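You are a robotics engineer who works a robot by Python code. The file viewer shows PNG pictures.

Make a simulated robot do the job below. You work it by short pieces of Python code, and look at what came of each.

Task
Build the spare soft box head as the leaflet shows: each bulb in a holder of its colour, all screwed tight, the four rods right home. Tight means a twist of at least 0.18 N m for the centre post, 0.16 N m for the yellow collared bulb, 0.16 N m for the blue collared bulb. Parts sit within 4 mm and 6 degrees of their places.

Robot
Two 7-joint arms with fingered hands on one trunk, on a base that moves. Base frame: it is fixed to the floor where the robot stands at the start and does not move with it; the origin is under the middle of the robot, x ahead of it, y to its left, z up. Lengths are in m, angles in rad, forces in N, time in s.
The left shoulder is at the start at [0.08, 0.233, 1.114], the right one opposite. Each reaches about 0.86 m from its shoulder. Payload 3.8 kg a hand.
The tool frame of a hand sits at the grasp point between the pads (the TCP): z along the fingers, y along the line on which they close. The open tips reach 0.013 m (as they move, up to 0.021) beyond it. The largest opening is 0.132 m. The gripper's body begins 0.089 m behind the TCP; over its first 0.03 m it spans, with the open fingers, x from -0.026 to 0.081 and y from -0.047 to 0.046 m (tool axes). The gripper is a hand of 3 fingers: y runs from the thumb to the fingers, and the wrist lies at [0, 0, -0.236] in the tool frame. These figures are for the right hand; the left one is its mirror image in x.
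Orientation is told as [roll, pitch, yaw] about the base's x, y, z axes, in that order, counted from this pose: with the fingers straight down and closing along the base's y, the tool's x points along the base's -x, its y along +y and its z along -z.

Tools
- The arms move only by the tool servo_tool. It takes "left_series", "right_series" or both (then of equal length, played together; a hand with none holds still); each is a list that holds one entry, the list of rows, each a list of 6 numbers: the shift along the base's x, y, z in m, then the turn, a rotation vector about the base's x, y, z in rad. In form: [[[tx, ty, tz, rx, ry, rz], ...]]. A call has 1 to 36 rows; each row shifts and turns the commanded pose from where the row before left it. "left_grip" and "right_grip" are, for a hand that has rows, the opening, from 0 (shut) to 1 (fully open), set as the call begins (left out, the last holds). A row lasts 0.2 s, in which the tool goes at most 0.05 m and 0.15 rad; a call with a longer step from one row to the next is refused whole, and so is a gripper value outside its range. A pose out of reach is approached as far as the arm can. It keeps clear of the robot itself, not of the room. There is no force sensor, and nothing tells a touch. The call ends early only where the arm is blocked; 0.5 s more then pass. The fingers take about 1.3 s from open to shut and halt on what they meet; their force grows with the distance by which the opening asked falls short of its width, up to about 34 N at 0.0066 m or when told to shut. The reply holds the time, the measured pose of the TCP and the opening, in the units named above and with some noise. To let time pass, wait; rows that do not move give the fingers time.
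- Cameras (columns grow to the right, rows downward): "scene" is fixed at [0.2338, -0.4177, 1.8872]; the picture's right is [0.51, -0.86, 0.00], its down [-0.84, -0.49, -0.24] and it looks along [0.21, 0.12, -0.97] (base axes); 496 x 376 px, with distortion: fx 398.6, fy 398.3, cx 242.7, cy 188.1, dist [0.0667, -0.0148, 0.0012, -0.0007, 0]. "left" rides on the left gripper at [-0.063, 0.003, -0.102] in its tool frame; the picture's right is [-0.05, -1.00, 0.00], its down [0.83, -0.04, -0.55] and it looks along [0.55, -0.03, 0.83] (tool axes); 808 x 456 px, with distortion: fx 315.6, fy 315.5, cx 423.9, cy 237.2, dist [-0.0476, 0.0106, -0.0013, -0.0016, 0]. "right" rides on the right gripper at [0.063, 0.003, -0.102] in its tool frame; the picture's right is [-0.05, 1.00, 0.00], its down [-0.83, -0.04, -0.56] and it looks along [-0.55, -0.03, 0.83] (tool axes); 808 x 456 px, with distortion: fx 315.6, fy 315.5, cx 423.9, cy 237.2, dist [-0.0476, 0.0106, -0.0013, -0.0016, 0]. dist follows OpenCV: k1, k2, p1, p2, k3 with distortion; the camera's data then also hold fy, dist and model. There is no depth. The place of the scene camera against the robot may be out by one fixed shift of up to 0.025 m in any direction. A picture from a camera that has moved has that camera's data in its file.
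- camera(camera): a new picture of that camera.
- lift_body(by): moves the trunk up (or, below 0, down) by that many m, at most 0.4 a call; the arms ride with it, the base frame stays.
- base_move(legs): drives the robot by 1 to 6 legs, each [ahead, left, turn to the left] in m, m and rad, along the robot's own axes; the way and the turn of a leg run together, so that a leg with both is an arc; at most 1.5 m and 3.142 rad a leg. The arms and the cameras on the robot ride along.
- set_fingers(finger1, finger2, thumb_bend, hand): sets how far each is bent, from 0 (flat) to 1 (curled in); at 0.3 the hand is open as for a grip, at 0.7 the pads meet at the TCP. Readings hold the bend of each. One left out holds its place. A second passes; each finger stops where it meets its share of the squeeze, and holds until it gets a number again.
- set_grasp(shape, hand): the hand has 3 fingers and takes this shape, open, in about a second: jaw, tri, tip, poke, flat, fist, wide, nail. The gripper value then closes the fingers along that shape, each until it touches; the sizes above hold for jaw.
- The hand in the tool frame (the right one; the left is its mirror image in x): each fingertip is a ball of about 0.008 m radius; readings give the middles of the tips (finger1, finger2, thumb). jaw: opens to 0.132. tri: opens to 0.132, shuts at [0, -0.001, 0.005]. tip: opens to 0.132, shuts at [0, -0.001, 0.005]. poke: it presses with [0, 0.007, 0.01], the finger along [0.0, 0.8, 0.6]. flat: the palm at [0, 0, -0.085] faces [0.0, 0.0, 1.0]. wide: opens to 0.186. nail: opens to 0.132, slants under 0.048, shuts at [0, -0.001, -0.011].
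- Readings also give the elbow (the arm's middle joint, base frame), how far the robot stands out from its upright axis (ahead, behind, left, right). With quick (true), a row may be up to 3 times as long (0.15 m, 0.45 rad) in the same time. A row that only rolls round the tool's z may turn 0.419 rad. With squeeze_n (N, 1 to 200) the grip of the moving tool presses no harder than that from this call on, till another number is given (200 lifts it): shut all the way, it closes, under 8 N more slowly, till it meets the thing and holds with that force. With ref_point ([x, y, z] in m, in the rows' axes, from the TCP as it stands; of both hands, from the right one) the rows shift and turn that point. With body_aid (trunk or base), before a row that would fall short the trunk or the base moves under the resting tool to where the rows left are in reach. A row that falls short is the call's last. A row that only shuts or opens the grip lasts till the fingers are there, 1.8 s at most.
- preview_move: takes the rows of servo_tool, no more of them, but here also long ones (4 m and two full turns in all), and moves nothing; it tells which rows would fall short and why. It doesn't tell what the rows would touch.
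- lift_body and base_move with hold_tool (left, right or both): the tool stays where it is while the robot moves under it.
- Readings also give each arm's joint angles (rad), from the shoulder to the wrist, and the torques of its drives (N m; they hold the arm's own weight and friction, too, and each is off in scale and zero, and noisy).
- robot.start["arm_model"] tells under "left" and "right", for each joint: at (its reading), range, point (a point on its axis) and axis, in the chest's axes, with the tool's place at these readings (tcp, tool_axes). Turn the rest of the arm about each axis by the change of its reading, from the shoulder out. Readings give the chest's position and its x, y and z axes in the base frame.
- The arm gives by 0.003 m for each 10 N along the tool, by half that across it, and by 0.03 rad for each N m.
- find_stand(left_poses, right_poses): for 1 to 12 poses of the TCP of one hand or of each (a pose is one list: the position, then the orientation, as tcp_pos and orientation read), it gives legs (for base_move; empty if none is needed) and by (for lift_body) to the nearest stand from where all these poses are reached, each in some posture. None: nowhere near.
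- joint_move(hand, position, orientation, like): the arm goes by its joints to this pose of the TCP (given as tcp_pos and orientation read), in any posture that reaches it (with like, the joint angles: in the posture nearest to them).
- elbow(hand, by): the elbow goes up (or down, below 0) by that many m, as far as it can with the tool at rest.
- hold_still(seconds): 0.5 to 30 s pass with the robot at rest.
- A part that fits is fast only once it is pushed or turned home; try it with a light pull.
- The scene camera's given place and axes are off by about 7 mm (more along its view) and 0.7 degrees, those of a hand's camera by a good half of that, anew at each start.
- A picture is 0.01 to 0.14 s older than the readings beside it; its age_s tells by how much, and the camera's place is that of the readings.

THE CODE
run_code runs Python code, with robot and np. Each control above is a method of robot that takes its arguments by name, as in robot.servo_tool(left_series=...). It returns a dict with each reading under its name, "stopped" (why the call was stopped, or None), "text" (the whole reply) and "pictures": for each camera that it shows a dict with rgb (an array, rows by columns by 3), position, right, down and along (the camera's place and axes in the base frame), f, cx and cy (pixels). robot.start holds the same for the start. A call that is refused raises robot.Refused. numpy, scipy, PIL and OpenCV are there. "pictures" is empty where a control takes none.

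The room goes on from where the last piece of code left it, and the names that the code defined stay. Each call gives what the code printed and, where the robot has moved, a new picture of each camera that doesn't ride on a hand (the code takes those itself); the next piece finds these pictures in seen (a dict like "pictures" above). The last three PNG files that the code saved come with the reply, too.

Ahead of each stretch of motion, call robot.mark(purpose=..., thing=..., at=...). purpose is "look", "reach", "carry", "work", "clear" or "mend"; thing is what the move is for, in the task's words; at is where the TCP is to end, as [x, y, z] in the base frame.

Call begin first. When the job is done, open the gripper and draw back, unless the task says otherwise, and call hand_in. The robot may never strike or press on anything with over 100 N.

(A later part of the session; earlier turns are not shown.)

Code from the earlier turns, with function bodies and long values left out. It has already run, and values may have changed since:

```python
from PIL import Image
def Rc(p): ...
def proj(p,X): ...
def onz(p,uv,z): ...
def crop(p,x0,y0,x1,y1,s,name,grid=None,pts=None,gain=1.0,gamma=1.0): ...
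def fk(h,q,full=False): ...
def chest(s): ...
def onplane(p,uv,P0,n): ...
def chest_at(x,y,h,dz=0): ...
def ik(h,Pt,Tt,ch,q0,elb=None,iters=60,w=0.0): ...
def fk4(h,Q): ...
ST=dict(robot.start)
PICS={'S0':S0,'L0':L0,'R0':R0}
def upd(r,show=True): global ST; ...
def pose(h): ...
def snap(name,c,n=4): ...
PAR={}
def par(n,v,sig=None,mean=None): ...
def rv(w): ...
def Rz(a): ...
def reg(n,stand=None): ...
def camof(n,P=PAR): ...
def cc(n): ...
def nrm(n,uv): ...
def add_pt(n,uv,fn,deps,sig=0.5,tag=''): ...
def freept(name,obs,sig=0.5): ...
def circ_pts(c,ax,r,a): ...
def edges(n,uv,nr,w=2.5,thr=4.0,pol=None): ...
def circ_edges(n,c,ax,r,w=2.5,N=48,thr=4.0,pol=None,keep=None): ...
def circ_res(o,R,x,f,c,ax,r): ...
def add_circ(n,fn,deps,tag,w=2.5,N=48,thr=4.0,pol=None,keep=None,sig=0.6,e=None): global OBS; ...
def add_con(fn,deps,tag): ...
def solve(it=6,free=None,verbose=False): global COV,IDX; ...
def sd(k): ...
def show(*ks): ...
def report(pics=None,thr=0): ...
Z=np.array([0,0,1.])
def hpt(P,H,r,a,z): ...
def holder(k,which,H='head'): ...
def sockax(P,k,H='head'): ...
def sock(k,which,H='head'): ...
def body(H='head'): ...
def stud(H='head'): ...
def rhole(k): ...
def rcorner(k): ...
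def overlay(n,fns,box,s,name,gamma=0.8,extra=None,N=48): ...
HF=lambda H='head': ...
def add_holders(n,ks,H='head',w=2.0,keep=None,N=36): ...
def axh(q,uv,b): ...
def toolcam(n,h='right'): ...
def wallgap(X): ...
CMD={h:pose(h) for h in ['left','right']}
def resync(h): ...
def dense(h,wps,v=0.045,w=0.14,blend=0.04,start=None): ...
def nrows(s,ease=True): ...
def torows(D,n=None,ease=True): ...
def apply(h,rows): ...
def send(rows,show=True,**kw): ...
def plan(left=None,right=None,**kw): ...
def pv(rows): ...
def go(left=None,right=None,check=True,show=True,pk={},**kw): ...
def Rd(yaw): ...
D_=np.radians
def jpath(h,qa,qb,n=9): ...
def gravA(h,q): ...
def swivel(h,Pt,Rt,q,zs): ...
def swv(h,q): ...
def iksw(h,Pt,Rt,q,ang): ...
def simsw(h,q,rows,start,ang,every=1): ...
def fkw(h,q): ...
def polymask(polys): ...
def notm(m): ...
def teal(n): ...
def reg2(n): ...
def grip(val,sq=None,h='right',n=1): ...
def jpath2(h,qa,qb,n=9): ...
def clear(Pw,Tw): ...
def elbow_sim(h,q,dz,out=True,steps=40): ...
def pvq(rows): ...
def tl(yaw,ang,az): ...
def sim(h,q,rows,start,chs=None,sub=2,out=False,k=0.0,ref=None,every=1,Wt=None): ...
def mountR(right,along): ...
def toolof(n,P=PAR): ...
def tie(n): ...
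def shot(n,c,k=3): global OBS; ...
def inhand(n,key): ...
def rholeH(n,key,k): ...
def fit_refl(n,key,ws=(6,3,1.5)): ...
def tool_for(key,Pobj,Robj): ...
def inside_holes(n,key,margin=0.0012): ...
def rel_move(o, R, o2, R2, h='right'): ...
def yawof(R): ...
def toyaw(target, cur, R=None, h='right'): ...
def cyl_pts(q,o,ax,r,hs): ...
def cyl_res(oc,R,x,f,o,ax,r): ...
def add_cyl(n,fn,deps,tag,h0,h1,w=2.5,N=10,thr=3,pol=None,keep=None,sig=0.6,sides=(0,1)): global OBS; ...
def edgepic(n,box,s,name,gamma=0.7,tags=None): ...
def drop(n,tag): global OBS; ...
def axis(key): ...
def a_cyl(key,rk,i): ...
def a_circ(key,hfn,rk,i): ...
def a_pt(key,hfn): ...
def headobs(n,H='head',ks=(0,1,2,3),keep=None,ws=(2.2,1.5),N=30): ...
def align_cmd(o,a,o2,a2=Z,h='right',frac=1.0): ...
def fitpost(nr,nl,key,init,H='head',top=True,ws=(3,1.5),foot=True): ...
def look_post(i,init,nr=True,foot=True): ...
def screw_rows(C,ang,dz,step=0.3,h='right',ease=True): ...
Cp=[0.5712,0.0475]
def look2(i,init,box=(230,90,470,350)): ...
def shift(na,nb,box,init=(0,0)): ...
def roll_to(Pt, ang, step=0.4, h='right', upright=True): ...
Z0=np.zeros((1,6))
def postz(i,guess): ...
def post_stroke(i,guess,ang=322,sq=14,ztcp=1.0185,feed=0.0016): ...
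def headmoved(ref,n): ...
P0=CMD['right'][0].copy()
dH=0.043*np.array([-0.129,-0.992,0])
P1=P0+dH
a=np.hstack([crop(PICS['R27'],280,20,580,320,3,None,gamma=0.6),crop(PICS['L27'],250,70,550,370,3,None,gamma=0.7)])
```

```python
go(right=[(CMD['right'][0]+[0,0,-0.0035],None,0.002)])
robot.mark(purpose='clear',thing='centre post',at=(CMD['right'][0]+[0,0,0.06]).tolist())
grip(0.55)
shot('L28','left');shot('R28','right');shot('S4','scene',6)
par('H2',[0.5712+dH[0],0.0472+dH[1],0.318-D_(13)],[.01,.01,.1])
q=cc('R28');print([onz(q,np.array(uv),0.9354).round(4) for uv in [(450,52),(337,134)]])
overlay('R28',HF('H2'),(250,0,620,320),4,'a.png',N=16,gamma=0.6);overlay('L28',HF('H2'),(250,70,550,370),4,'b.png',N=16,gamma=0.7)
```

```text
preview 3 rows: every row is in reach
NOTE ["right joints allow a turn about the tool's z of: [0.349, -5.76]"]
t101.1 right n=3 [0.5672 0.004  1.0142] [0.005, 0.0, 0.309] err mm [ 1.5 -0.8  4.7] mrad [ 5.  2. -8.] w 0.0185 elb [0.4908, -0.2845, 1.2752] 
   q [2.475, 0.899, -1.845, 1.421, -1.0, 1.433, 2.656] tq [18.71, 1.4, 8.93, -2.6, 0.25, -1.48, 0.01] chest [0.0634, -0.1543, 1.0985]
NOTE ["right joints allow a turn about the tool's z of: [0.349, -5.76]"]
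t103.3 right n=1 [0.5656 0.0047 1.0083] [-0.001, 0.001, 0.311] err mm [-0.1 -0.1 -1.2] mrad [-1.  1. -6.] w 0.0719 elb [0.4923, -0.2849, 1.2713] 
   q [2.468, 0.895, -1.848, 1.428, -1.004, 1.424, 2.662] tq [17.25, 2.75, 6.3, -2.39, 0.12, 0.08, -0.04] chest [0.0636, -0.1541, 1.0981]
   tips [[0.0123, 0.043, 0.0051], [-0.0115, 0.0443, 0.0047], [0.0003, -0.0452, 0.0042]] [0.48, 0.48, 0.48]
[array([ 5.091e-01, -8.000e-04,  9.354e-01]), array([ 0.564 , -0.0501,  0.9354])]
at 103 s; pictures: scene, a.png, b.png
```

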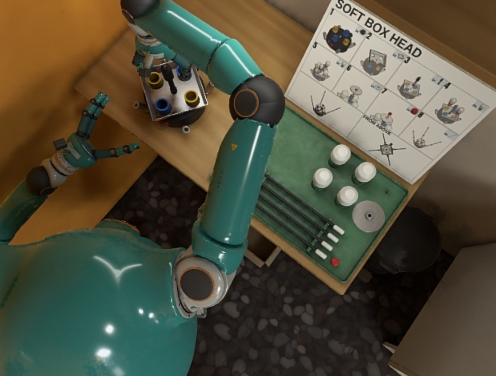

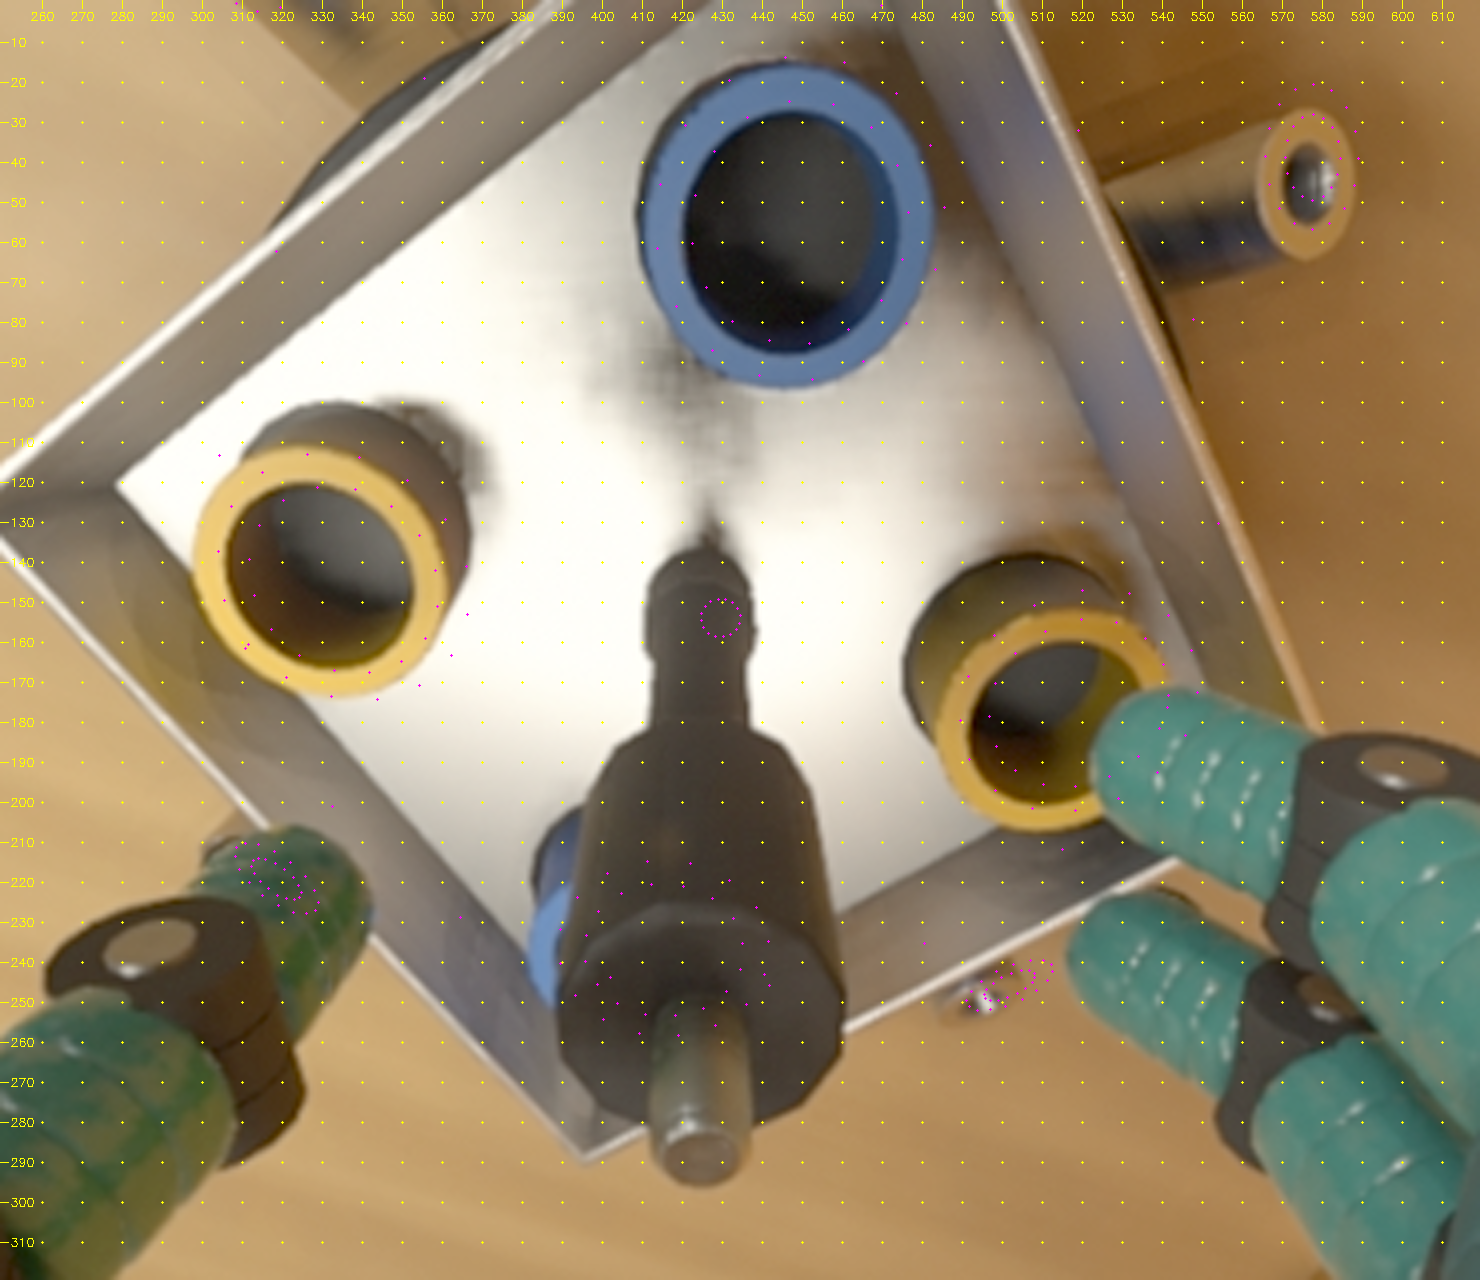

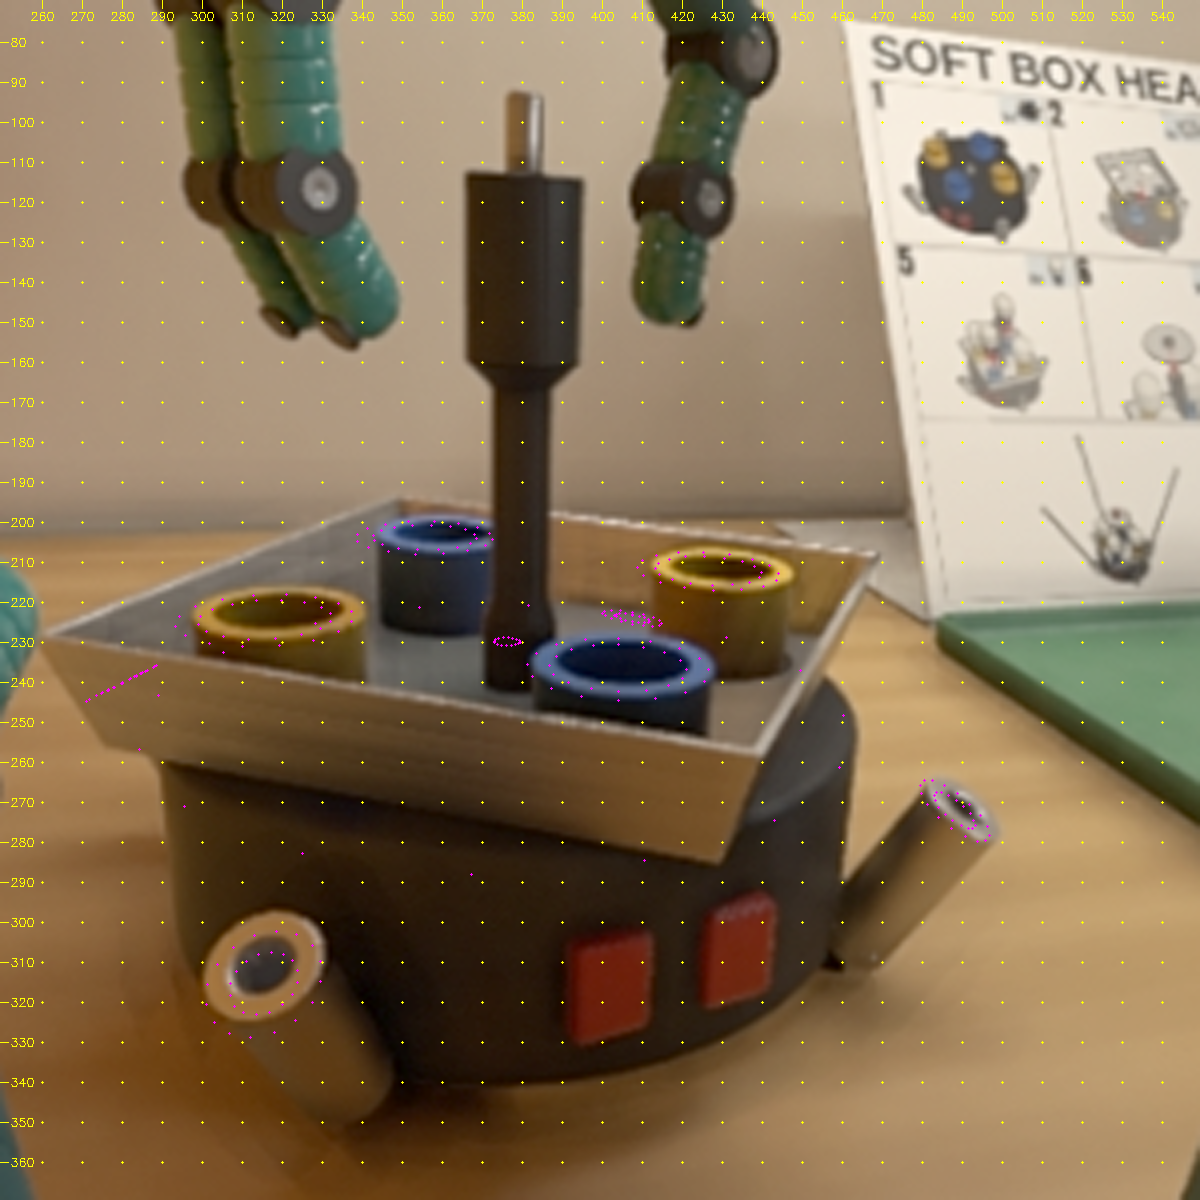

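```python
add_pt('R28',(447,57),lambda P:holder(2,1,'H2')(P)[0],['H2','hd'],2,'c2');add_pt('R28',(329.3,143),lambda P:holder(3,1,'H2')(P)[0],['H2','hd'],2,'c3')
add_pt('R28',(576.3,45.5),lambda P:sock(1,0,'H2')(P)[0],['H2','sk'],1,'s1')
add_pt('L28',(315.7,310.6),lambda P:sock(1,0,'H2')(P)[0],['H2','sk'],0.7,'s1');add_pt('L28',(490.3,271.7),lambda P:sock(2,0,'H2')(P)[0],['H2','sk'],0.7,'s2')
solve(8,free=['H2','pic_R28','pic_L28'])
headobs('R28','H2',ks=(1,2,3),keep=lambda uv,X:uv[:,0]<522,ws=(3,1.5));headobs('L28','H2',ks=(1,2,3));drop('R28','c')
solve(4);show('H2','cal_right','hd','sk');report(['R28','L28'],0.25);H=PAR['H2'];print('moved',np.linalg.norm(H[:2]-PAR['head'][:2]),np.degrees(H[2]-PAR['head'][2]))
q=cc('L28');print('post heights',[axh(q,uv,H) for uv in [(380.5,92.5),(366,112.6),(395.3,114.6),(366.3,159),(394,160.3),(373,166),(386.7,167)]])
def toolcam(n):
    q=cc(n);P0,R0_=toolof(n);t=dict(q);t['position']=R0_.T@(q['position']-P0)
    for k in ['right','down','along']: t[k]=R0_.T@q[k]
    return t
crop(PICS['R28'],130,150,780,400,2.5,'a.png',grid=10,gamma=0.6)
tc=toolcam('R15')
for nm,uv,x in [('f dist',(527,189.3),0.021),('f mid',(611,240),0.022),('t dist',(353,231.5),0.010),('t mid',(260,283),0.011)]: print(nm,onplane(tc,uv,ex_*x,ex_).round(4)) if (ex_:=np.array([1.,0,0])) is not None else 0
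# bulb profile from the side picture
q=cc('L6');b=PAR['bulbNL']
for nm,uv in [('top',(622.5,130.5)),('top edge R',(634.5,133.5)),('shoulder R',(643.7,146)),('shoulder L',(603.3,138.5)),('cyl bot R',(632.5,172.5)),('cyl bot L',(594.3,161)),('collar top R',(626.5,177.5)),('collar top L',(594.7,168.5)),('collar bot R',(616.5,186.5)),('collar bot L',(595.5,181)),('stand top R',(618,192.5)),('stand top L',(588.5,182.5))]: print(nm,axh(q,uv,b))
```

```text
H2 [0.5668 0.0016 0.0576] +- [0.5  0.47 1.54]
cal_right [-0.003  -0.0004 -0.004   0.0015 -0.0009 -0.0021] +- [0.25 0.29 0.33 0.73 0.72 0.67]
hd [0.9356 0.0549 0.0179 0.0135 0.9073 0.0816 0.9235 0.003 ] +- [0.29 0.05 0.02 0.02 0.34 0.1  0.34 0.06]
sk [0.1073 0.8977 0.0096 0.0057] +- [0.11 0.31 0.04 0.12]
R28 s1 2 0.74
L28 s1 2 0.41
L28 hi3 30 0.4
moved 0.04575378768944748 -14.897904898543022
post heights [(np.float64(1.0424), np.float64(0.0001)), (np.float64(1.026), np.float64(0.012)), (np.float64(1.0257), np.float64(0.0125)), (np.float64(0.9878), np.float64(0.0119)), (np.float64(0.9876), np.float64(0.0123)), (np.float64(0.9819), np.float64(0.0061)), (np.float64(0.9814), np.float64(0.006))]
f dist [ 0.021  0.031 -0.012]
f mid [ 0.022   0.0425 -0.0435]
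t dist [ 0.01   -0.0266 -0.0156]
t mid [ 0.011  -0.047  -0.0415]
top (np.float64(0.9464), np.float64(0.0066))
top edge R (np.float64(0.9465), np.float64(0.0064))
shoulder R (np.float64(0.9361), np.float64(0.0209))
shoulder L (np.float64(0.9325), np.float64(0.0227))
cyl bot R (np.float64(0.9033), np.float64(0.0229))
cyl bot L (np.float64(0.9033), np.float64(0.0223))
collar top R (np.float64(0.8951), np.float64(0.0195))
collar top L (np.float64(0.8941), np.float64(0.0184))
collar bot R (np.float64(0.8802), np.float64(0.0138))
collar bot L (np.float64(0.8785), np.float64(0.0116))
stand top R (np.float64(0.8734), np.float64(0.0184))
stand top L (np.float64(0.8739), np.float64(0.0187))
at 103 s; pictures: a.png
```

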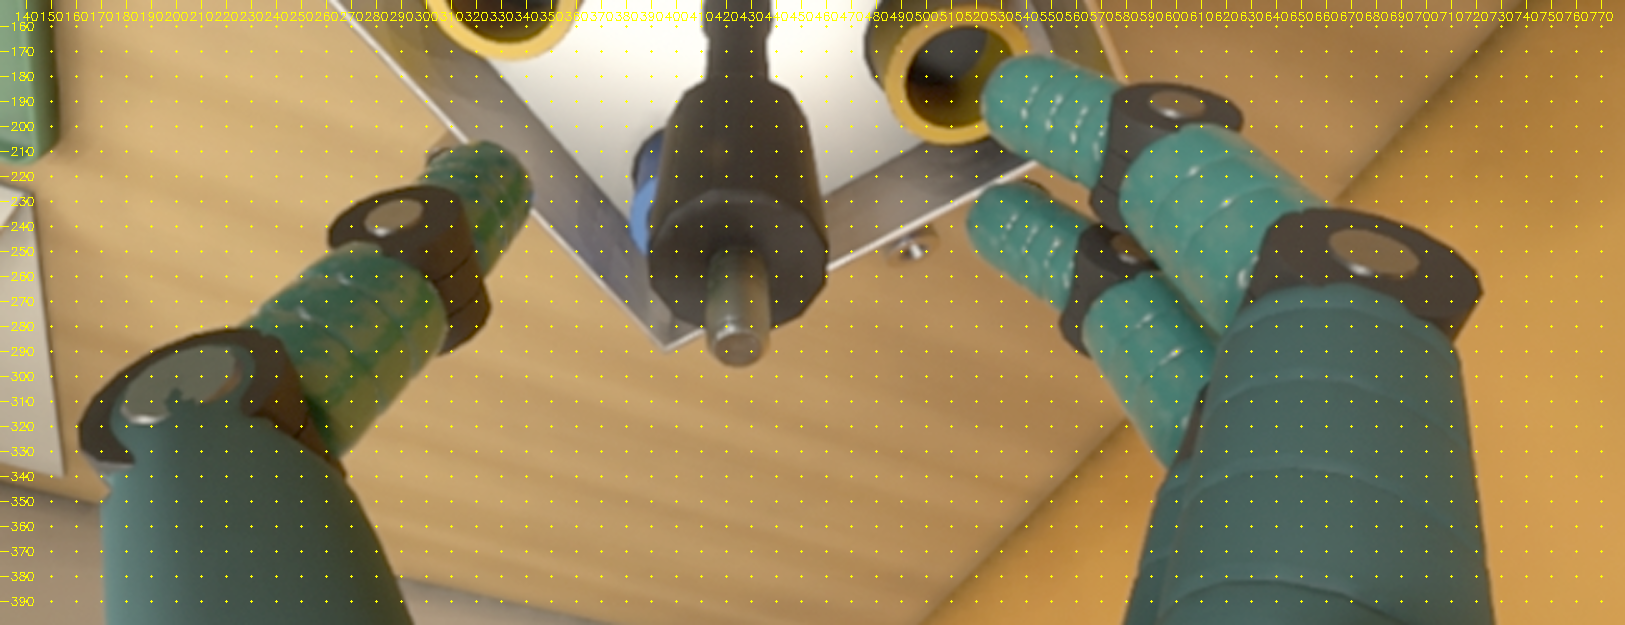

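```python
tc=toolcam('R28');ex_=np.array([1.,0,0])
for nm,uv,x in [('f dist',(600.5,191),0.021),('f mid',(679,250),0.022),('t dist',(287,236),0.010),('t mid',(203,301),0.011)]: print(nm,onplane(tc,uv,ex_*x,ex_).round(4))
HK='H2'
def hpos(k): return holder(k,1,HK)(PAR)[0]
def psi(k): return np.degrees(PAR[HK][2])+90*k+180
b=PAR['bulbFL'].copy();P0=CMD['right'][0].copy();h1=hpos(1)
wp_go=[([P0[0],P0[1],1.068],Rd(D_(22)),0.035),([0.6,-0.25,1.055],Rd(D_(80))),([b[0],b[1],1.0],Rd(D_(128))),([b[0],b[1],0.965],None,0.03)]
wp_back=[([b[0],b[1],0.93],None),([b[0],b[1],1.04],None),([0.6,-0.2,1.1],Rd(D_(133))),([h1[0]+0.03,h1[1]+0.01,1.12],Rd(D_(140))),([h1[0],h1[1],1.03],None)]
pv(plan(right=wp_go+wp_back))
robot.mark(purpose='reach',thing='yellow collared bulb',at=[b[0],b[1],0.93])
go(right=wp_go,pk=dict(blend=0.03))
shot('R29','right')
for w in (3,1.5):
    for k in ['FL','NL','FR','NR']: add_cyl('R29',lambda P,k=k:(P['bulb'+k],Z,P['br'][0]),['bulb'+k,'br'],'b'+k,-0.034,-0.012,w=w,N=8,pol=[-1,-1,-1],thr=8,keep=notm(teal('R29')))
    solve(3,free=['pic_R29','bulbFL','bulbNL','bulbFR','bulbNR'])
overlay('R29',[lambda P,k=k,z=z:(np.r_[P['bulb'+k][:2],z],Z,0.0226) for k in['FL','NL','FR','NR'] for z in(0.933,0.903)],(100,0,750,400),2.5,'a.png',N=24)
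t,T=toolof('R29');print(PAR['bulbFL'],T.T@(PAR['bulbFL']-t),t-CMD['right'][0]);report(['R29'])
```

```text
f dist [ 0.021   0.0534 -0.0154]
f mid [ 0.022   0.0558 -0.0486]
t dist [ 0.01   -0.0489 -0.0167]
t mid [ 0.011  -0.0595 -0.0479]
preview 34 rows: every row is in reach
preview 17 rows: every row is in reach
NOTE ["right joints allow a turn about the tool's z of: [2.967, -2.967]"]
t107.1 right n=17 [ 0.6294 -0.4592  0.9629] [0.001, 0.001, 2.228] err mm [-0.5  0.5 -2.1] mrad [-1.  0. -6.] w 0.0719 elb [0.3712, -0.6117, 1.1888] 
   q [2.257, 2.068, -1.799, 1.761, -1.342, 1.595, -0.031] tq [5.06, -2.33, 7.67, -0.88, -0.06, 0.01, 0.07] chest [0.0649, -0.1534, 1.0985]
[ 0.62994877 -0.45980139  0.94154529] [ 0.00027348 -0.00042876  0.02138611] [-0.00048701 -0.00013248 -0.00206889]
R29 bFL 16 0.08
R29 bNL 10 0.11
R29 bFR 8 0.03
R29 bNR 8 0.07
at 107 s; pictures: scene, a.png
```

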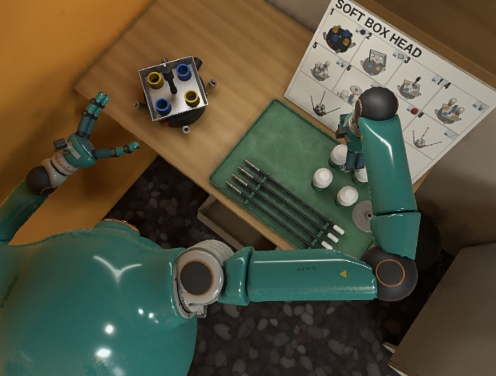

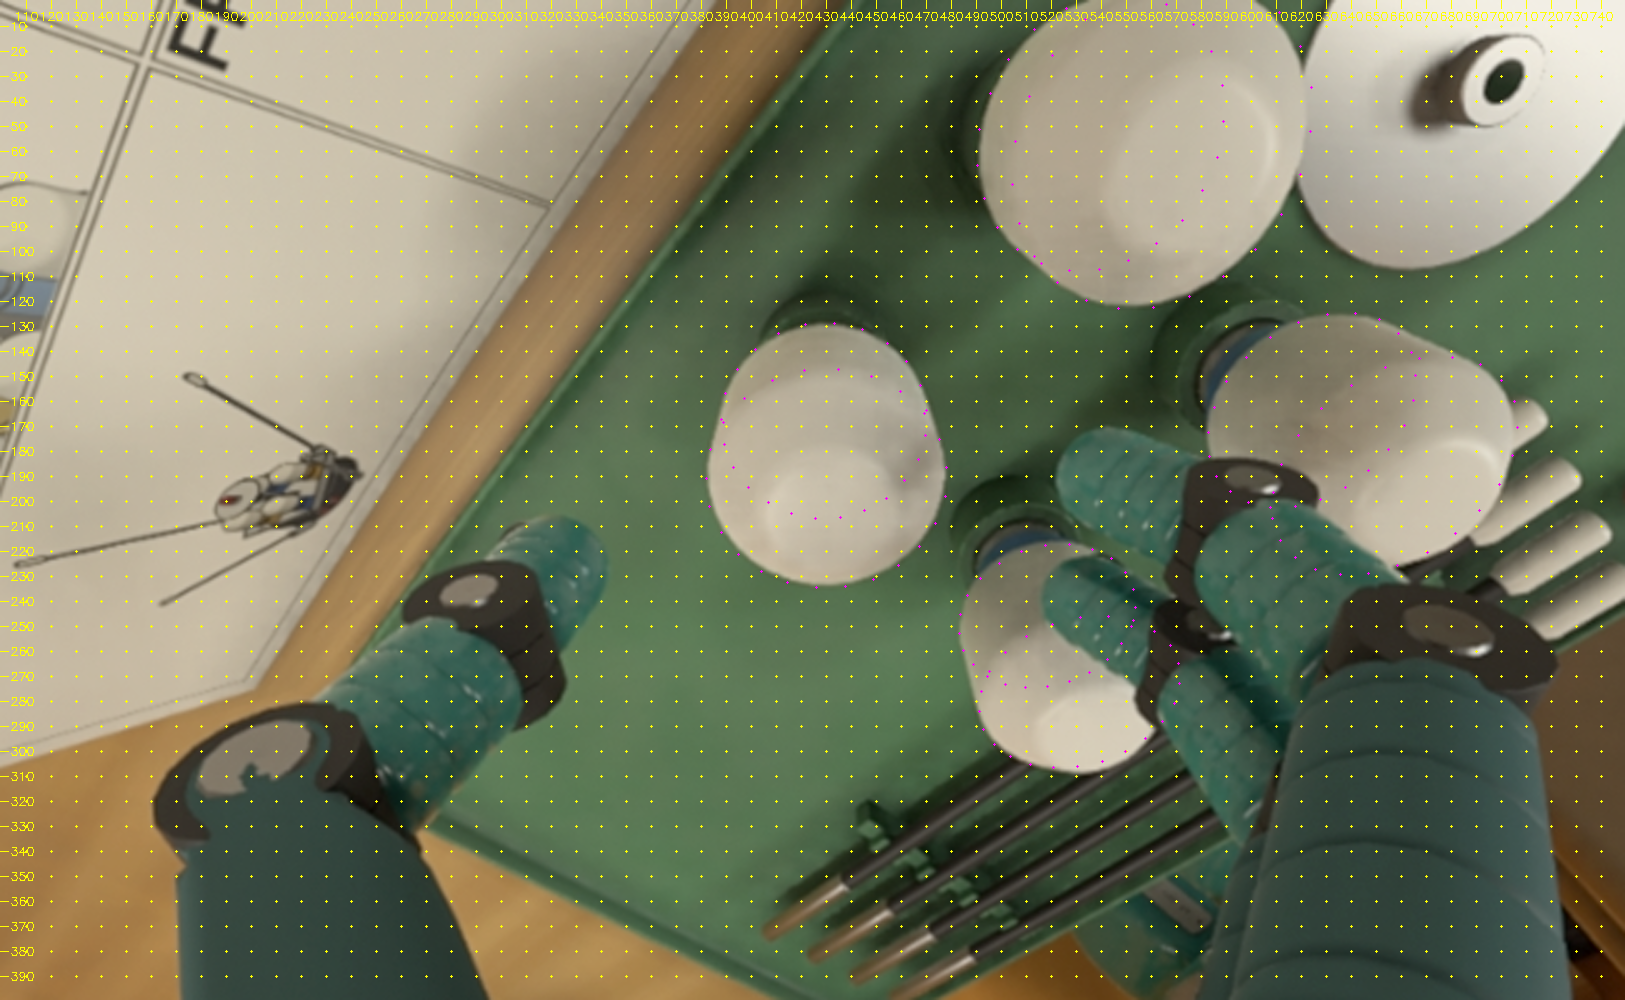

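```python
b=PAR['bulbFL'].copy()
go(right=[([b[0]+0.0004,b[1],0.931],None,0.016)],right_grip=0.5)
grip(0.0,12)
shot('R30','right');t,T=toolof('R30');print('tcp z',t[2])
robot.mark(purpose='carry',thing='yellow collared bulb',at=[h1[0],h1[1],0.995])
P0=CMD['right'][0].copy()
go(right=[(P0+[0,0,0.03],None,0.015),(P0+[-0.003,0.0,0.12],None),([0.585,-0.12,1.135],Rd(D_(128))),([h1[0],h1[1]+0.003,1.135],Rd(D_(128))),([h1[0],h1[1],1.06],None),([h1[0],h1[1],1.022],None,0.02)],pk=dict(blend=0.035))
shot('R31','right');shot('L31','left');print(ST['right_fingertips'])
overlay('R31',[holder(k,1,HK) for k in range(4)],(200,0,700,456),3,'a.png',N=24,gamma=0.6);overlay('L31',[holder(k,1,HK) for k in range(4)],(230,20,480,270),5,'b.png',N=12,gamma=0.7)
```

```text
preview 4 rows: every row is in reach
NOTE ["right joints allow a turn about the tool's z of: [2.967, -2.967]"]
t108.2 right n=4 [ 0.6299 -0.4584  0.9308] [-0.001, -0.001, 2.226] err mm [-0.4  1.4 -0.2] mrad [ 1. -0. -8.] w 0.0653 elb [0.3726, -0.611, 1.1851] 
   q [2.196, 2.061, -1.848, 1.782, -1.351, 1.484, -0.03] tq [5.36, -1.86, 7.71, -1.38, -0.04, -0.05, -0.03] chest [0.065, -0.1533, 1.0985]
NOTE ["right joints allow a turn about the tool's z of: [2.967, -2.967]"]
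t109.9 right n=1 [ 0.6299 -0.4585  0.9312] [-0.001, -0.001, 2.226] err mm [-0.4  1.3  0.2] mrad [ 1. -0. -8.] w 0.0386 elb [0.3737, -0.61, 1.1855] 
   q [2.196, 2.063, -1.848, 1.782, -1.351, 1.484, -0.03] tq [4.97, -2.08, 7.6, -1.14, 0.0, -0.02, 0.01] chest [0.065, -0.1533, 1.0985]
   tips [[0.0117, 0.0264, 0.0046], [-0.0119, 0.0274, 0.0048], [0.0003, -0.0281, 0.0036]] [0.59, 0.59, 0.58]
tcp z 0.9296814921978275
preview 20 rows: every row is in reach
NOTE ["right joints allow a turn about the tool's z of: [2.618, -3.84]"]
t114.3 right n=20 [0.5637 0.0574 1.0207] [-0.001, 0.001, 2.226] err mm [ 0.   1.  -1.3] mrad [-0. -1. -8.] w 0.0382 elb [0.4888, -0.2331, 1.2465] 
   q [2.382, 0.738, -1.67, 1.201, -1.084, 1.555, 0.754] tq [17.89, 4.19, 6.39, -1.76, -0.05, -0.05, 0.04] chest [0.0643, -0.1518, 1.0982]
[[0.0117, 0.0264, 0.0046], [-0.0118, 0.0264, 0.0053], [0.0004, -0.0271, 0.0039]]
at 114 s; pictures: scene, a.png, b.png
```

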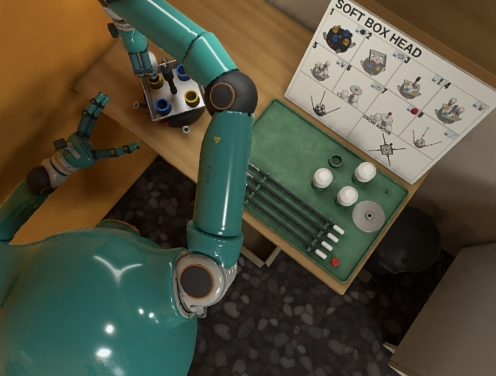

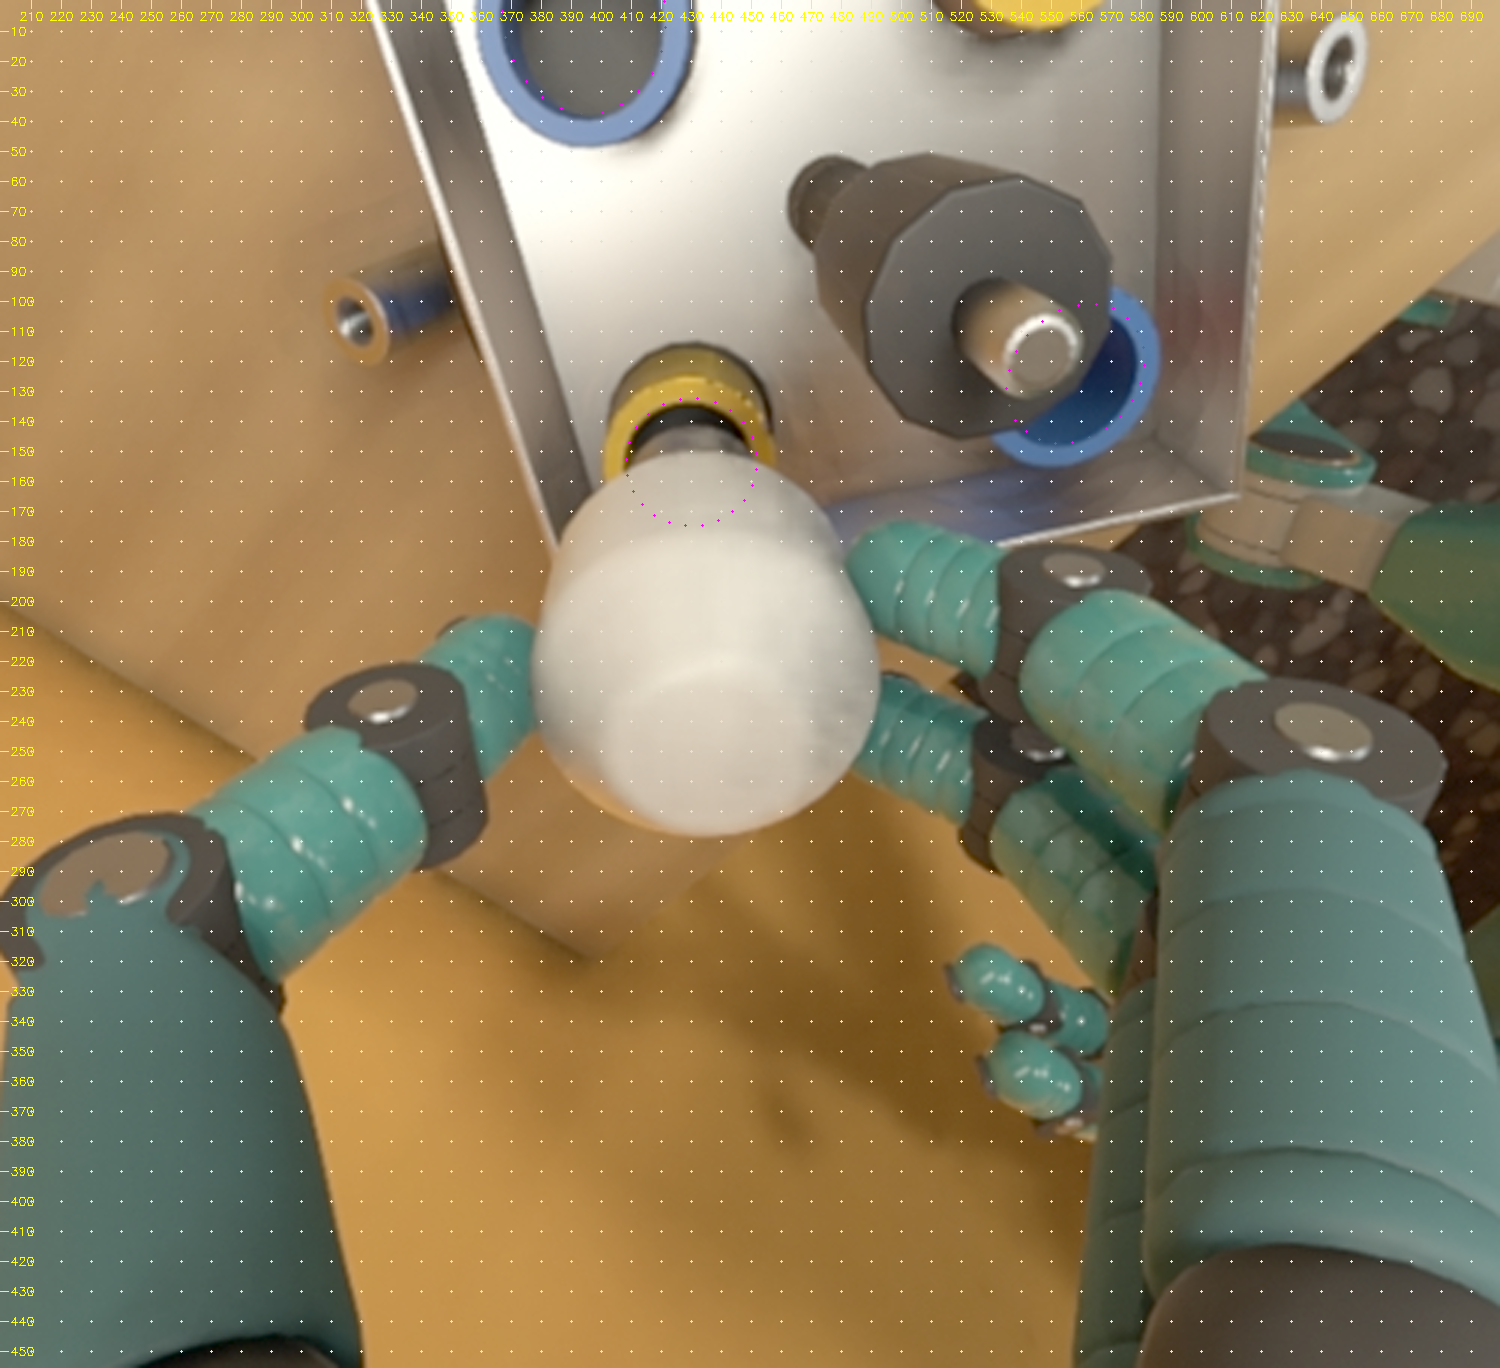

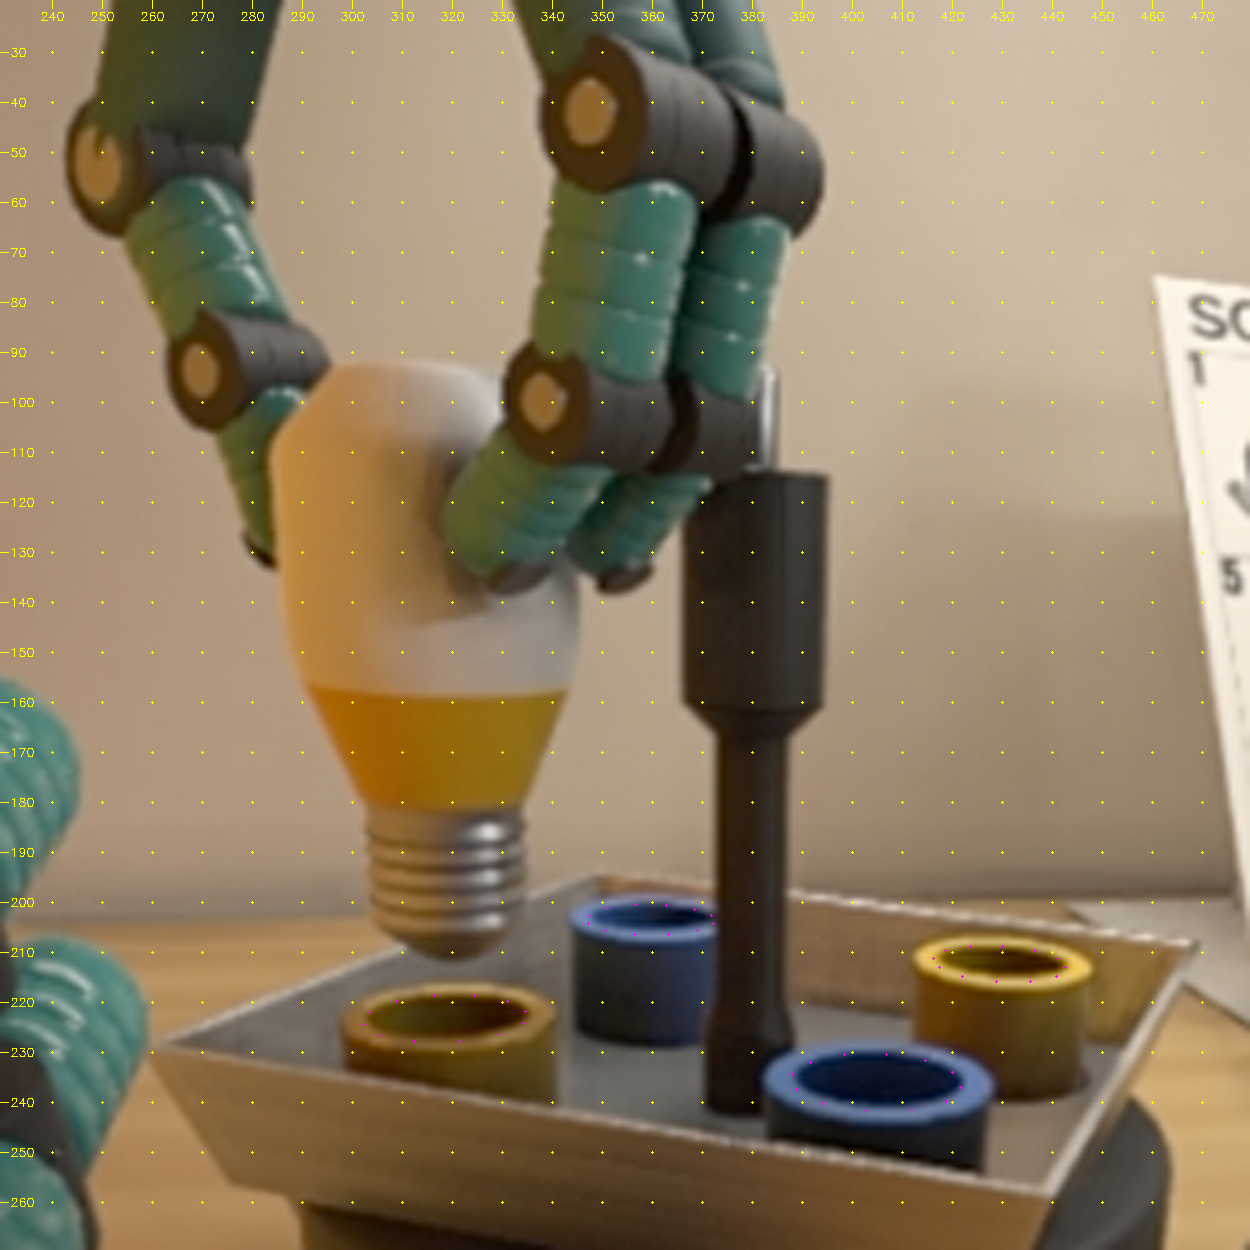

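```python
par('bq',[0.0226,0.0128,0.0195,0.0226],[0.0001,0.001,0.001,0.0005]);par('bh',[0.0495,0.0785,0.0415,0.091,0.006],[0.002,0.002,0.0001,0.003,0.002])
def side(n,key,sg):
    q=cc(n);o,a=axis(key)(PAR)
    return lambda uv,X:sg*(uv[:,0]-proj(q,o+a*((X-o)@a)[:,None])[:,0])>0
def notteal(n):
    m=teal(n);return notm(m)
def fitbulb(nr,nl,key,init,ws=(4,2,1.5),prof=False,base=True,lkeep=None):
    par(key,init,[.005]*3+[.05]*2)
    kr=notteal(nr) if nr else None
    for w in ws:
        if nl:
            kl0=notteal(nl);kl=kl0 if lkeep is None else (lambda uv,X:kl0(uv,X)&lkeep(uv,X))
            add_cyl(nl,a_cyl(key,'bq',0),[key,'bq'],'bc',0.053,0.074,w=w,N=10,keep=kl,thr=2)
            if base: add_cyl(nl,a_cyl(key,'bq',1),[key,'bq'],'bb',0.009,0.022,w=w,N=10,keep=kl,thr=2,sig=1.0)
            o,a=axis(key)(PAR);q=cc(nl);d=q['position']-o;d[2]=0;d/=np.linalg.norm(d)
            add_circ(nl,a_circ(key,lambda P:P['bh'][2],'bq',2),[key,'bq','bh'],'bk',w=w,N=48,thr=4,keep=lambda uv,X:kl(uv,X)&((X-o)@d>0.008))
        if nr:
            o,a=axis(key)(PAR);q=cc(nr);d=q['position']-o;d[2]=0;d/=np.linalg.norm(d)
            add_cyl(nr,a_cyl(key,'bq',0),[key,'bq'],'bc',0.052,0.075,w=w,N=8,keep=kr,thr=3)
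            add_circ(nr,a_circ(key,lambda P:P['bh'][0],'bq',3),[key,'bq','bh'],'bl',w=w,N=60,thr=3,keep=lambda uv,X:kr(uv,X)&((X-o)@d>0.012))
            add_circ(nr,a_circ(key,lambda P:P['bh'][1],'bq',3),[key,'bq','bh'],'bs',w=w,N=60,thr=3,keep=lambda uv,X:kr(uv,X)&((X-o)@d<0.004)&((X-o)@d>-0.016))
            if base: add_circ(nr,a_circ(key,lambda P:P['bh'][4],'bq',1),[key,'bq','bh'],'be',w=min(w,2.5),N=48,thr=2,pol=[-1,-1,-1],keep=lambda uv,X:((X-o)@d>0.009),sig=1.0)
        solve(4,free=[key]+(['bq','bh'] if prof else []))
def rep_obj(key,nr,tgt):
    o,a=axis(key)(PAR);t,T=toolof(nr)
    print(key,'off mm',((o-tgt)*1000).round(1),'tilt',PAR[key][3:].round(3),'sd',(sd(key)*1000).round(1),'| in tool',(T.T@(o-t)*1000).round(1),(T.T@a).round(3),'tool-cmd',((t-CMD['right'][0])*1000).round(1))
def pair(i,boxr,boxl,s=5,tags=None):
    a1=edgepic(f'R{i}',boxr,s,None,0.6,tags);a2=edgepic(f'L{i}',boxl,s,None,0.7,tags);h=max(a1.shape[0],a2.shape[0])
    Image.fromarray(np.hstack([np.pad(a,((0,h-a.shape[0]),(0,0),(0,0))) for a in(a1,a2)])).save('a.png')
headobs('L31',HK,ks=(1,2,3))
headobs('R31',HK,ks=(0,1,2),keep=lambda uv,X:(uv[:,1]<45)|((uv[:,0]<460)&(uv[:,1]<146))|((uv[:,0]>545)&(uv[:,1]>128)&(uv[:,0]+uv[:,1]>700)),ws=(3,1.5))
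fitbulb('R31','L31','b31',[h1[0],h1[1],0.9455,0,0],prof=True);solve(3)
h1=hpos(1);rep_obj('b31','R31',h1);show('bq','bh',HK);report(['R31','L31'],0.25)
pair(31,(360,105,510,290),(275,80,365,240),6)
```

```text
b31 off mm [ 0.2 -1.2 11. ] tilt [-0.006 -0.001] sd [0.6 0.4 1.3 8.5 4.8] | in tool [ 1.   0.4 74.9] [-0.003  0.005 -1.   ] tool-cmd [-0.1  0.2 -0.5]
bq [0.0225 0.0126 0.0195 0.0221] +- [0.07 0.18 1.   0.18]
bh [0.0492 0.0793 0.0415 0.091  0.0056] +- [1.31 1.29 0.1  3.   1.51]
H2 [0.5669 0.0019 0.0578] +- [0.35 0.33 1.3 ]
L31 hi3 30 0.38
L31 bc 15 0.27
at 114 s; pictures: a.png
```

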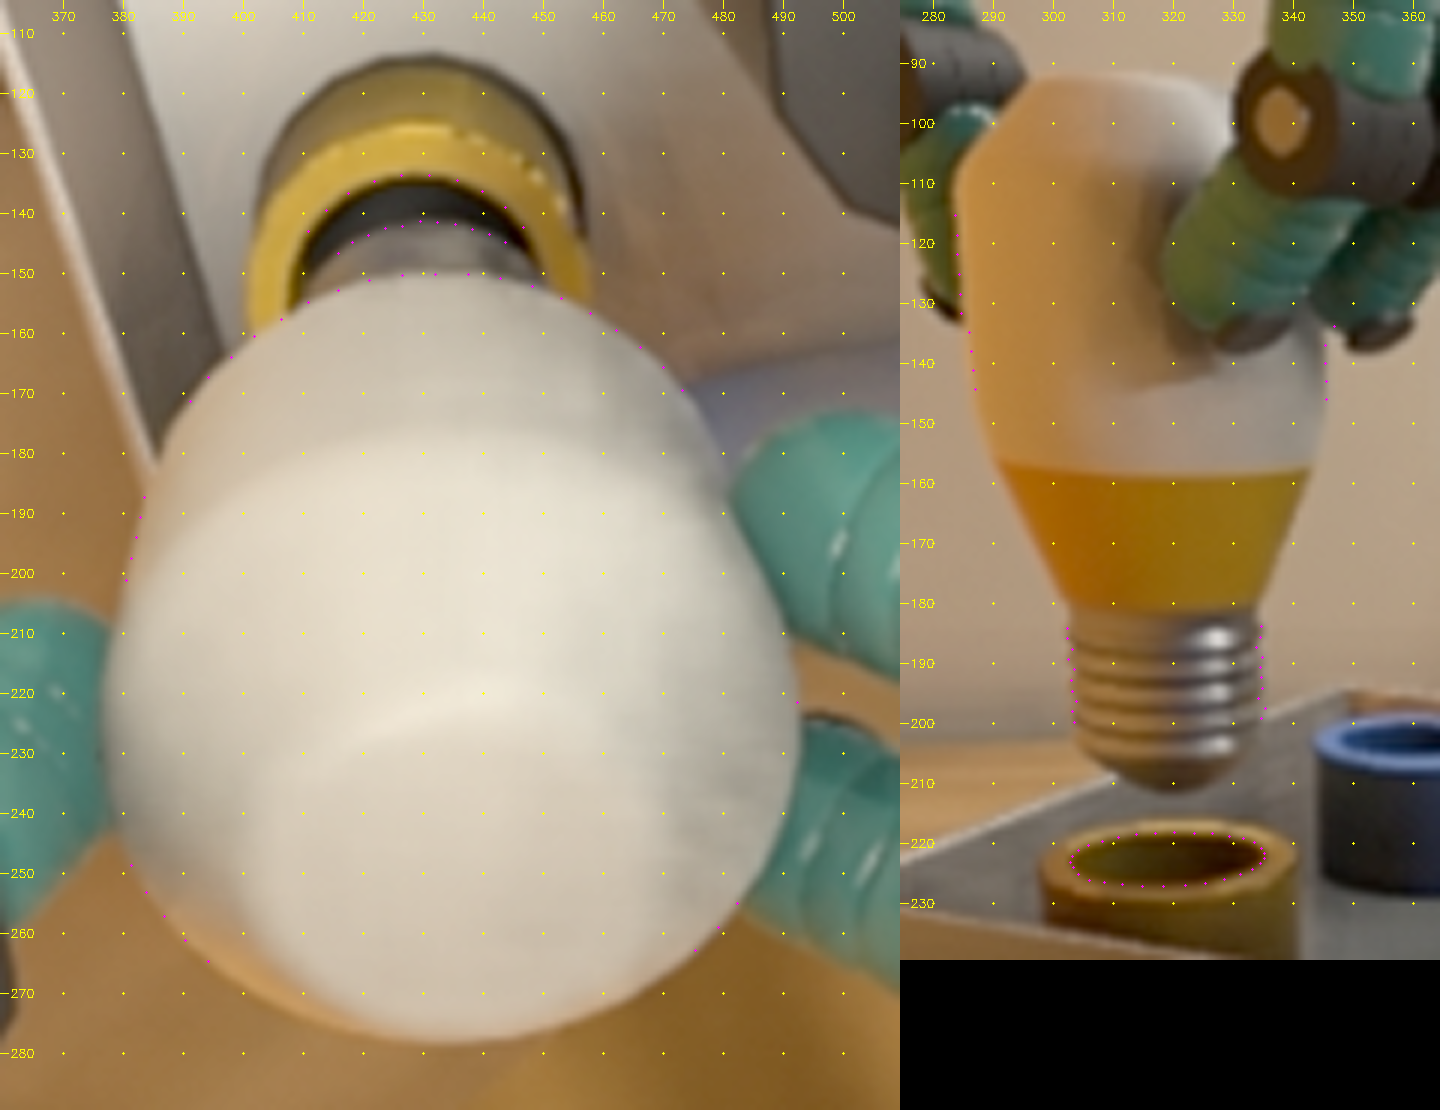

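```python
tc=toolcam('R31');KN={}
for nm,uv,x in [('fd',(557,189),0.021),('fm',(640,243.5),0.022),('td',(327,233),0.010),('tm',(235,291),0.011)]: KN[nm]=onplane(tc,uv,ex_*x,ex_)[1:];print(nm,KN[nm].round(4))
q=cc('L31');o,a=axis('b31')(PAR);print([(nm,axh(q,uv,o)) for nm,uv in [('tip',(319.5,210.3)),('base bot',(304.2,204)),('collar bot',(302.5,179.5)),('collar top',(291,156.3)),('collar top R',(343,157.5)),('sh',(283.7,108)),('top',(297,92.5))]])
def hand_balls(op=0.0):
    # centres and radii along fingers, tool frame; op = extra opening of each tip
    B=[]
    for x,tip,d,m,base,r in [(s*0.012,(0.027+op,0.005),KN['fd']+[0.8*op,-0.1*op],KN['fm']+[0.45*op,-0.15*op],(0.026,-0.092),1.0) for s in(1,-1)]+[(0,(-0.028-op,0.004),KN['td']-[0.8*op,0.05*op],KN['tm']-[0.45*op,0.2*op],(-0.03,-0.09),1.08)]:
        ch_=[(np.array(tip),0.008),(d,0.009*r),(m,0.0103*r),(np.array(base),0.0115*r)]
        for (p,rp),(p2,rp2) in zip(ch_[:-1],ch_[1:]):
            for t in np.linspace(0,1,6): B.append([x,*(p+t*(p2-p)),rp+t*(rp2-rp)])
        for p,rr in [(d,0.0065),(m,0.0075)]:
            for sx in(-1,1): B.append([x+sx*0.004,p[0]+np.sign(p[0])*0.002,p[1],rr])
    return np.array(B)
def sdf_rev(X,c,prof):
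    r=np.linalg.norm(X[:,:2]-c[:2],axis=1);Pp=np.c_[r,X[:,2]];d=np.full(len(X),9.)
    for a,b in zip(prof[:-1],prof[1:]):
        a=np.array(a);b=np.array(b);t=np.clip((Pp-a)@(b-a)/((b-a)@(b-a)),0,1);d=np.minimum(d,np.linalg.norm(Pp-a-t[:,None]*(b-a),axis=1))
    pr=np.array(prof);ins=(X[:,2]>pr[0,1])&(X[:,2]<pr[-1,1])&(r<np.interp(X[:,2],pr[:,1],pr[:,0]));return np.where(ins,-d,d)
POST=[(0.0065,0.91),(0.0065,0.9817),(0.0123,0.9877),(0.0123,1.026),(0.0035,1.02601),(0.0035,1.0424),(0,1.04241)]
BULB=[(0.013,0.93),(0.0226,0.960),(0.0226,0.991),(0.013,1.003),(0,1.00301)]
def gaps(k,z,yaw,op,others=()):
    B=hand_balls(op);c=hpos(k);X=np.r_[c[:2],z]+B[:,:3]@Rd(D_(yaw)).T
    return (sdf_rev(X,PAR[HK],POST)-B[:,3]).min(),min([1]+[(sdf_rev(X,hpos(j),BULB)-B[:,3]).min() for j in others])
for yaw in [155,150,145,141,137,130,90,45,38,34,30,25,20]: print(yaw,[np.round(np.array(gaps(1,z,yaw,op,(0,2)))*1000,1) for z in(0.995,0.987) for op in(0,0.007)])
robot.mark(purpose='carry',thing='yellow collared bulb',at=[h1[0],h1[1],0.995])
P1,T1=align_cmd(o,a,[h1[0],h1[1],0.9385],frac=0.5)
go(right=[(P1,Rz(D_(6))@T1,0.004),(P1-[0,0,0.0165],np.array([0,0,D_(4)]),0.004)],pk=dict(blend=0))
shot('R32','right');shot('L32','left');print(ST['right_fingertips'])
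headobs('L32',HK,ks=(2,3));fitbulb('R32','L32','b32',[h1[0],h1[1],0.923,0,0],base=False);rep_obj('b32','R32',h1)
pair(32,(360,60,580,290),(275,100,400,250),5)
```

```text
fd [ 0.0406 -0.0128]
fm [ 0.0486 -0.0455]
td [-0.0354 -0.016 ]
tm [-0.0526 -0.0445]
[('tip', (np.float64(0.9463), np.float64(0.0006))), ('base bot', (np.float64(0.9522), np.float64(0.0124))), ('collar bot', (np.float64(0.9725), np.float64(0.0124))), ('collar top', (np.float64(0.9909), np.float64(0.0196))), ('collar top R', (np.float64(0.9906), np.float64(0.0201))), ('sh', (np.float64(1.026), np.float64(0.0221))), ('top', (np.float64(1.0374), np.float64(0.0121)))]
155 [array([-7.3, 11.4]), array([-8.8,  7.1]), array([-8.2,  6.4]), array([-8.8,  2.5])]
150 [array([-4.3, 11.6]), array([-4.4,  7.3]), array([-4.3,  6.7]), array([-4.4,  2.6])]
145 [array([-0.8, 12.4]), array([-0. ,  8.1]), array([-0.8,  7.5]), array([-0. ,  3.5])]
141 [array([ 2.3, 13.4]), array([3.5, 9.1]), array([2.3, 8.6]), array([3.5, 4.6])]
137 [array([ 5.4, 13.8]), array([7. , 9.6]), array([5.4, 9.1]), array([7., 5.])]
130 [array([10.9, 12.1]), array([11.7,  7.8]), array([10.9,  7.2]), array([11.8,  3.1])]
90 [array([32.1, 19.4]), array([36.4, 17.5]), array([32.5, 15.7]), array([36.8, 15.2])]
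45 [array([13.9, 16.6]), array([13.8, 10.8]), array([13.9, 13.3]), array([13.8,  8.1])]
38 [array([ 8.5, 17.3]), array([ 8.5, 11.8]), array([ 8.4, 14.1]), array([8.5, 9.1])]
34 [array([ 5.3, 18.1]), array([ 5.4, 12.7]), array([ 5. , 14.9]), array([ 5.3, 10.1])]
30 [array([ 2.2, 19. ]), array([ 2.2, 14. ]), array([ 1.5, 16. ]), array([ 1.8, 11.5])]
25 [array([-1.7, 20.4]), array([-2. , 15.9]), array([-2.8, 17.3]), array([-2.7, 13.6])]
20 [array([-5.2, 22.2]), array([-5.8, 18.1]), array([-7., 19.]), array([-7.2, 16. ])]
preview 8 rows: every row is in reach
NOTE ["right joints allow a turn about the tool's z of: [2.793, -3.665]"]
t116.0 right n=8 [0.5639 0.0582 0.9948] [0.002, 0.002, 2.4] err mm [ 0.2  0.6 -2.6] mrad [-2. -3. -9.] w 0.0382 elb [0.495, -0.2319, 1.2355] 
   q [2.337, 0.738, -1.658, 1.234, -1.122, 1.522, 0.604] tq [17.97, 3.59, 6.76, -2.02, 0.11, 0.23, -0.05] chest [0.0644, -0.1518, 1.0982]
[[0.0117, 0.0264, 0.0046], [-0.0118, 0.0264, 0.0053], [-0.001, -0.029, 0.0045]]
b32 off mm [ -4.6   1.9 -11.6] tilt [ 0.1   -0.046] sd [0.3 0.4 0.1 5.5 7.8] | in tool [-4.   2.6 71.6] [ 0.106 -0.035 -0.994] tool-cmd [-0.1  0.3 -1.7]
at 116 s; pictures: scene, a.png
```

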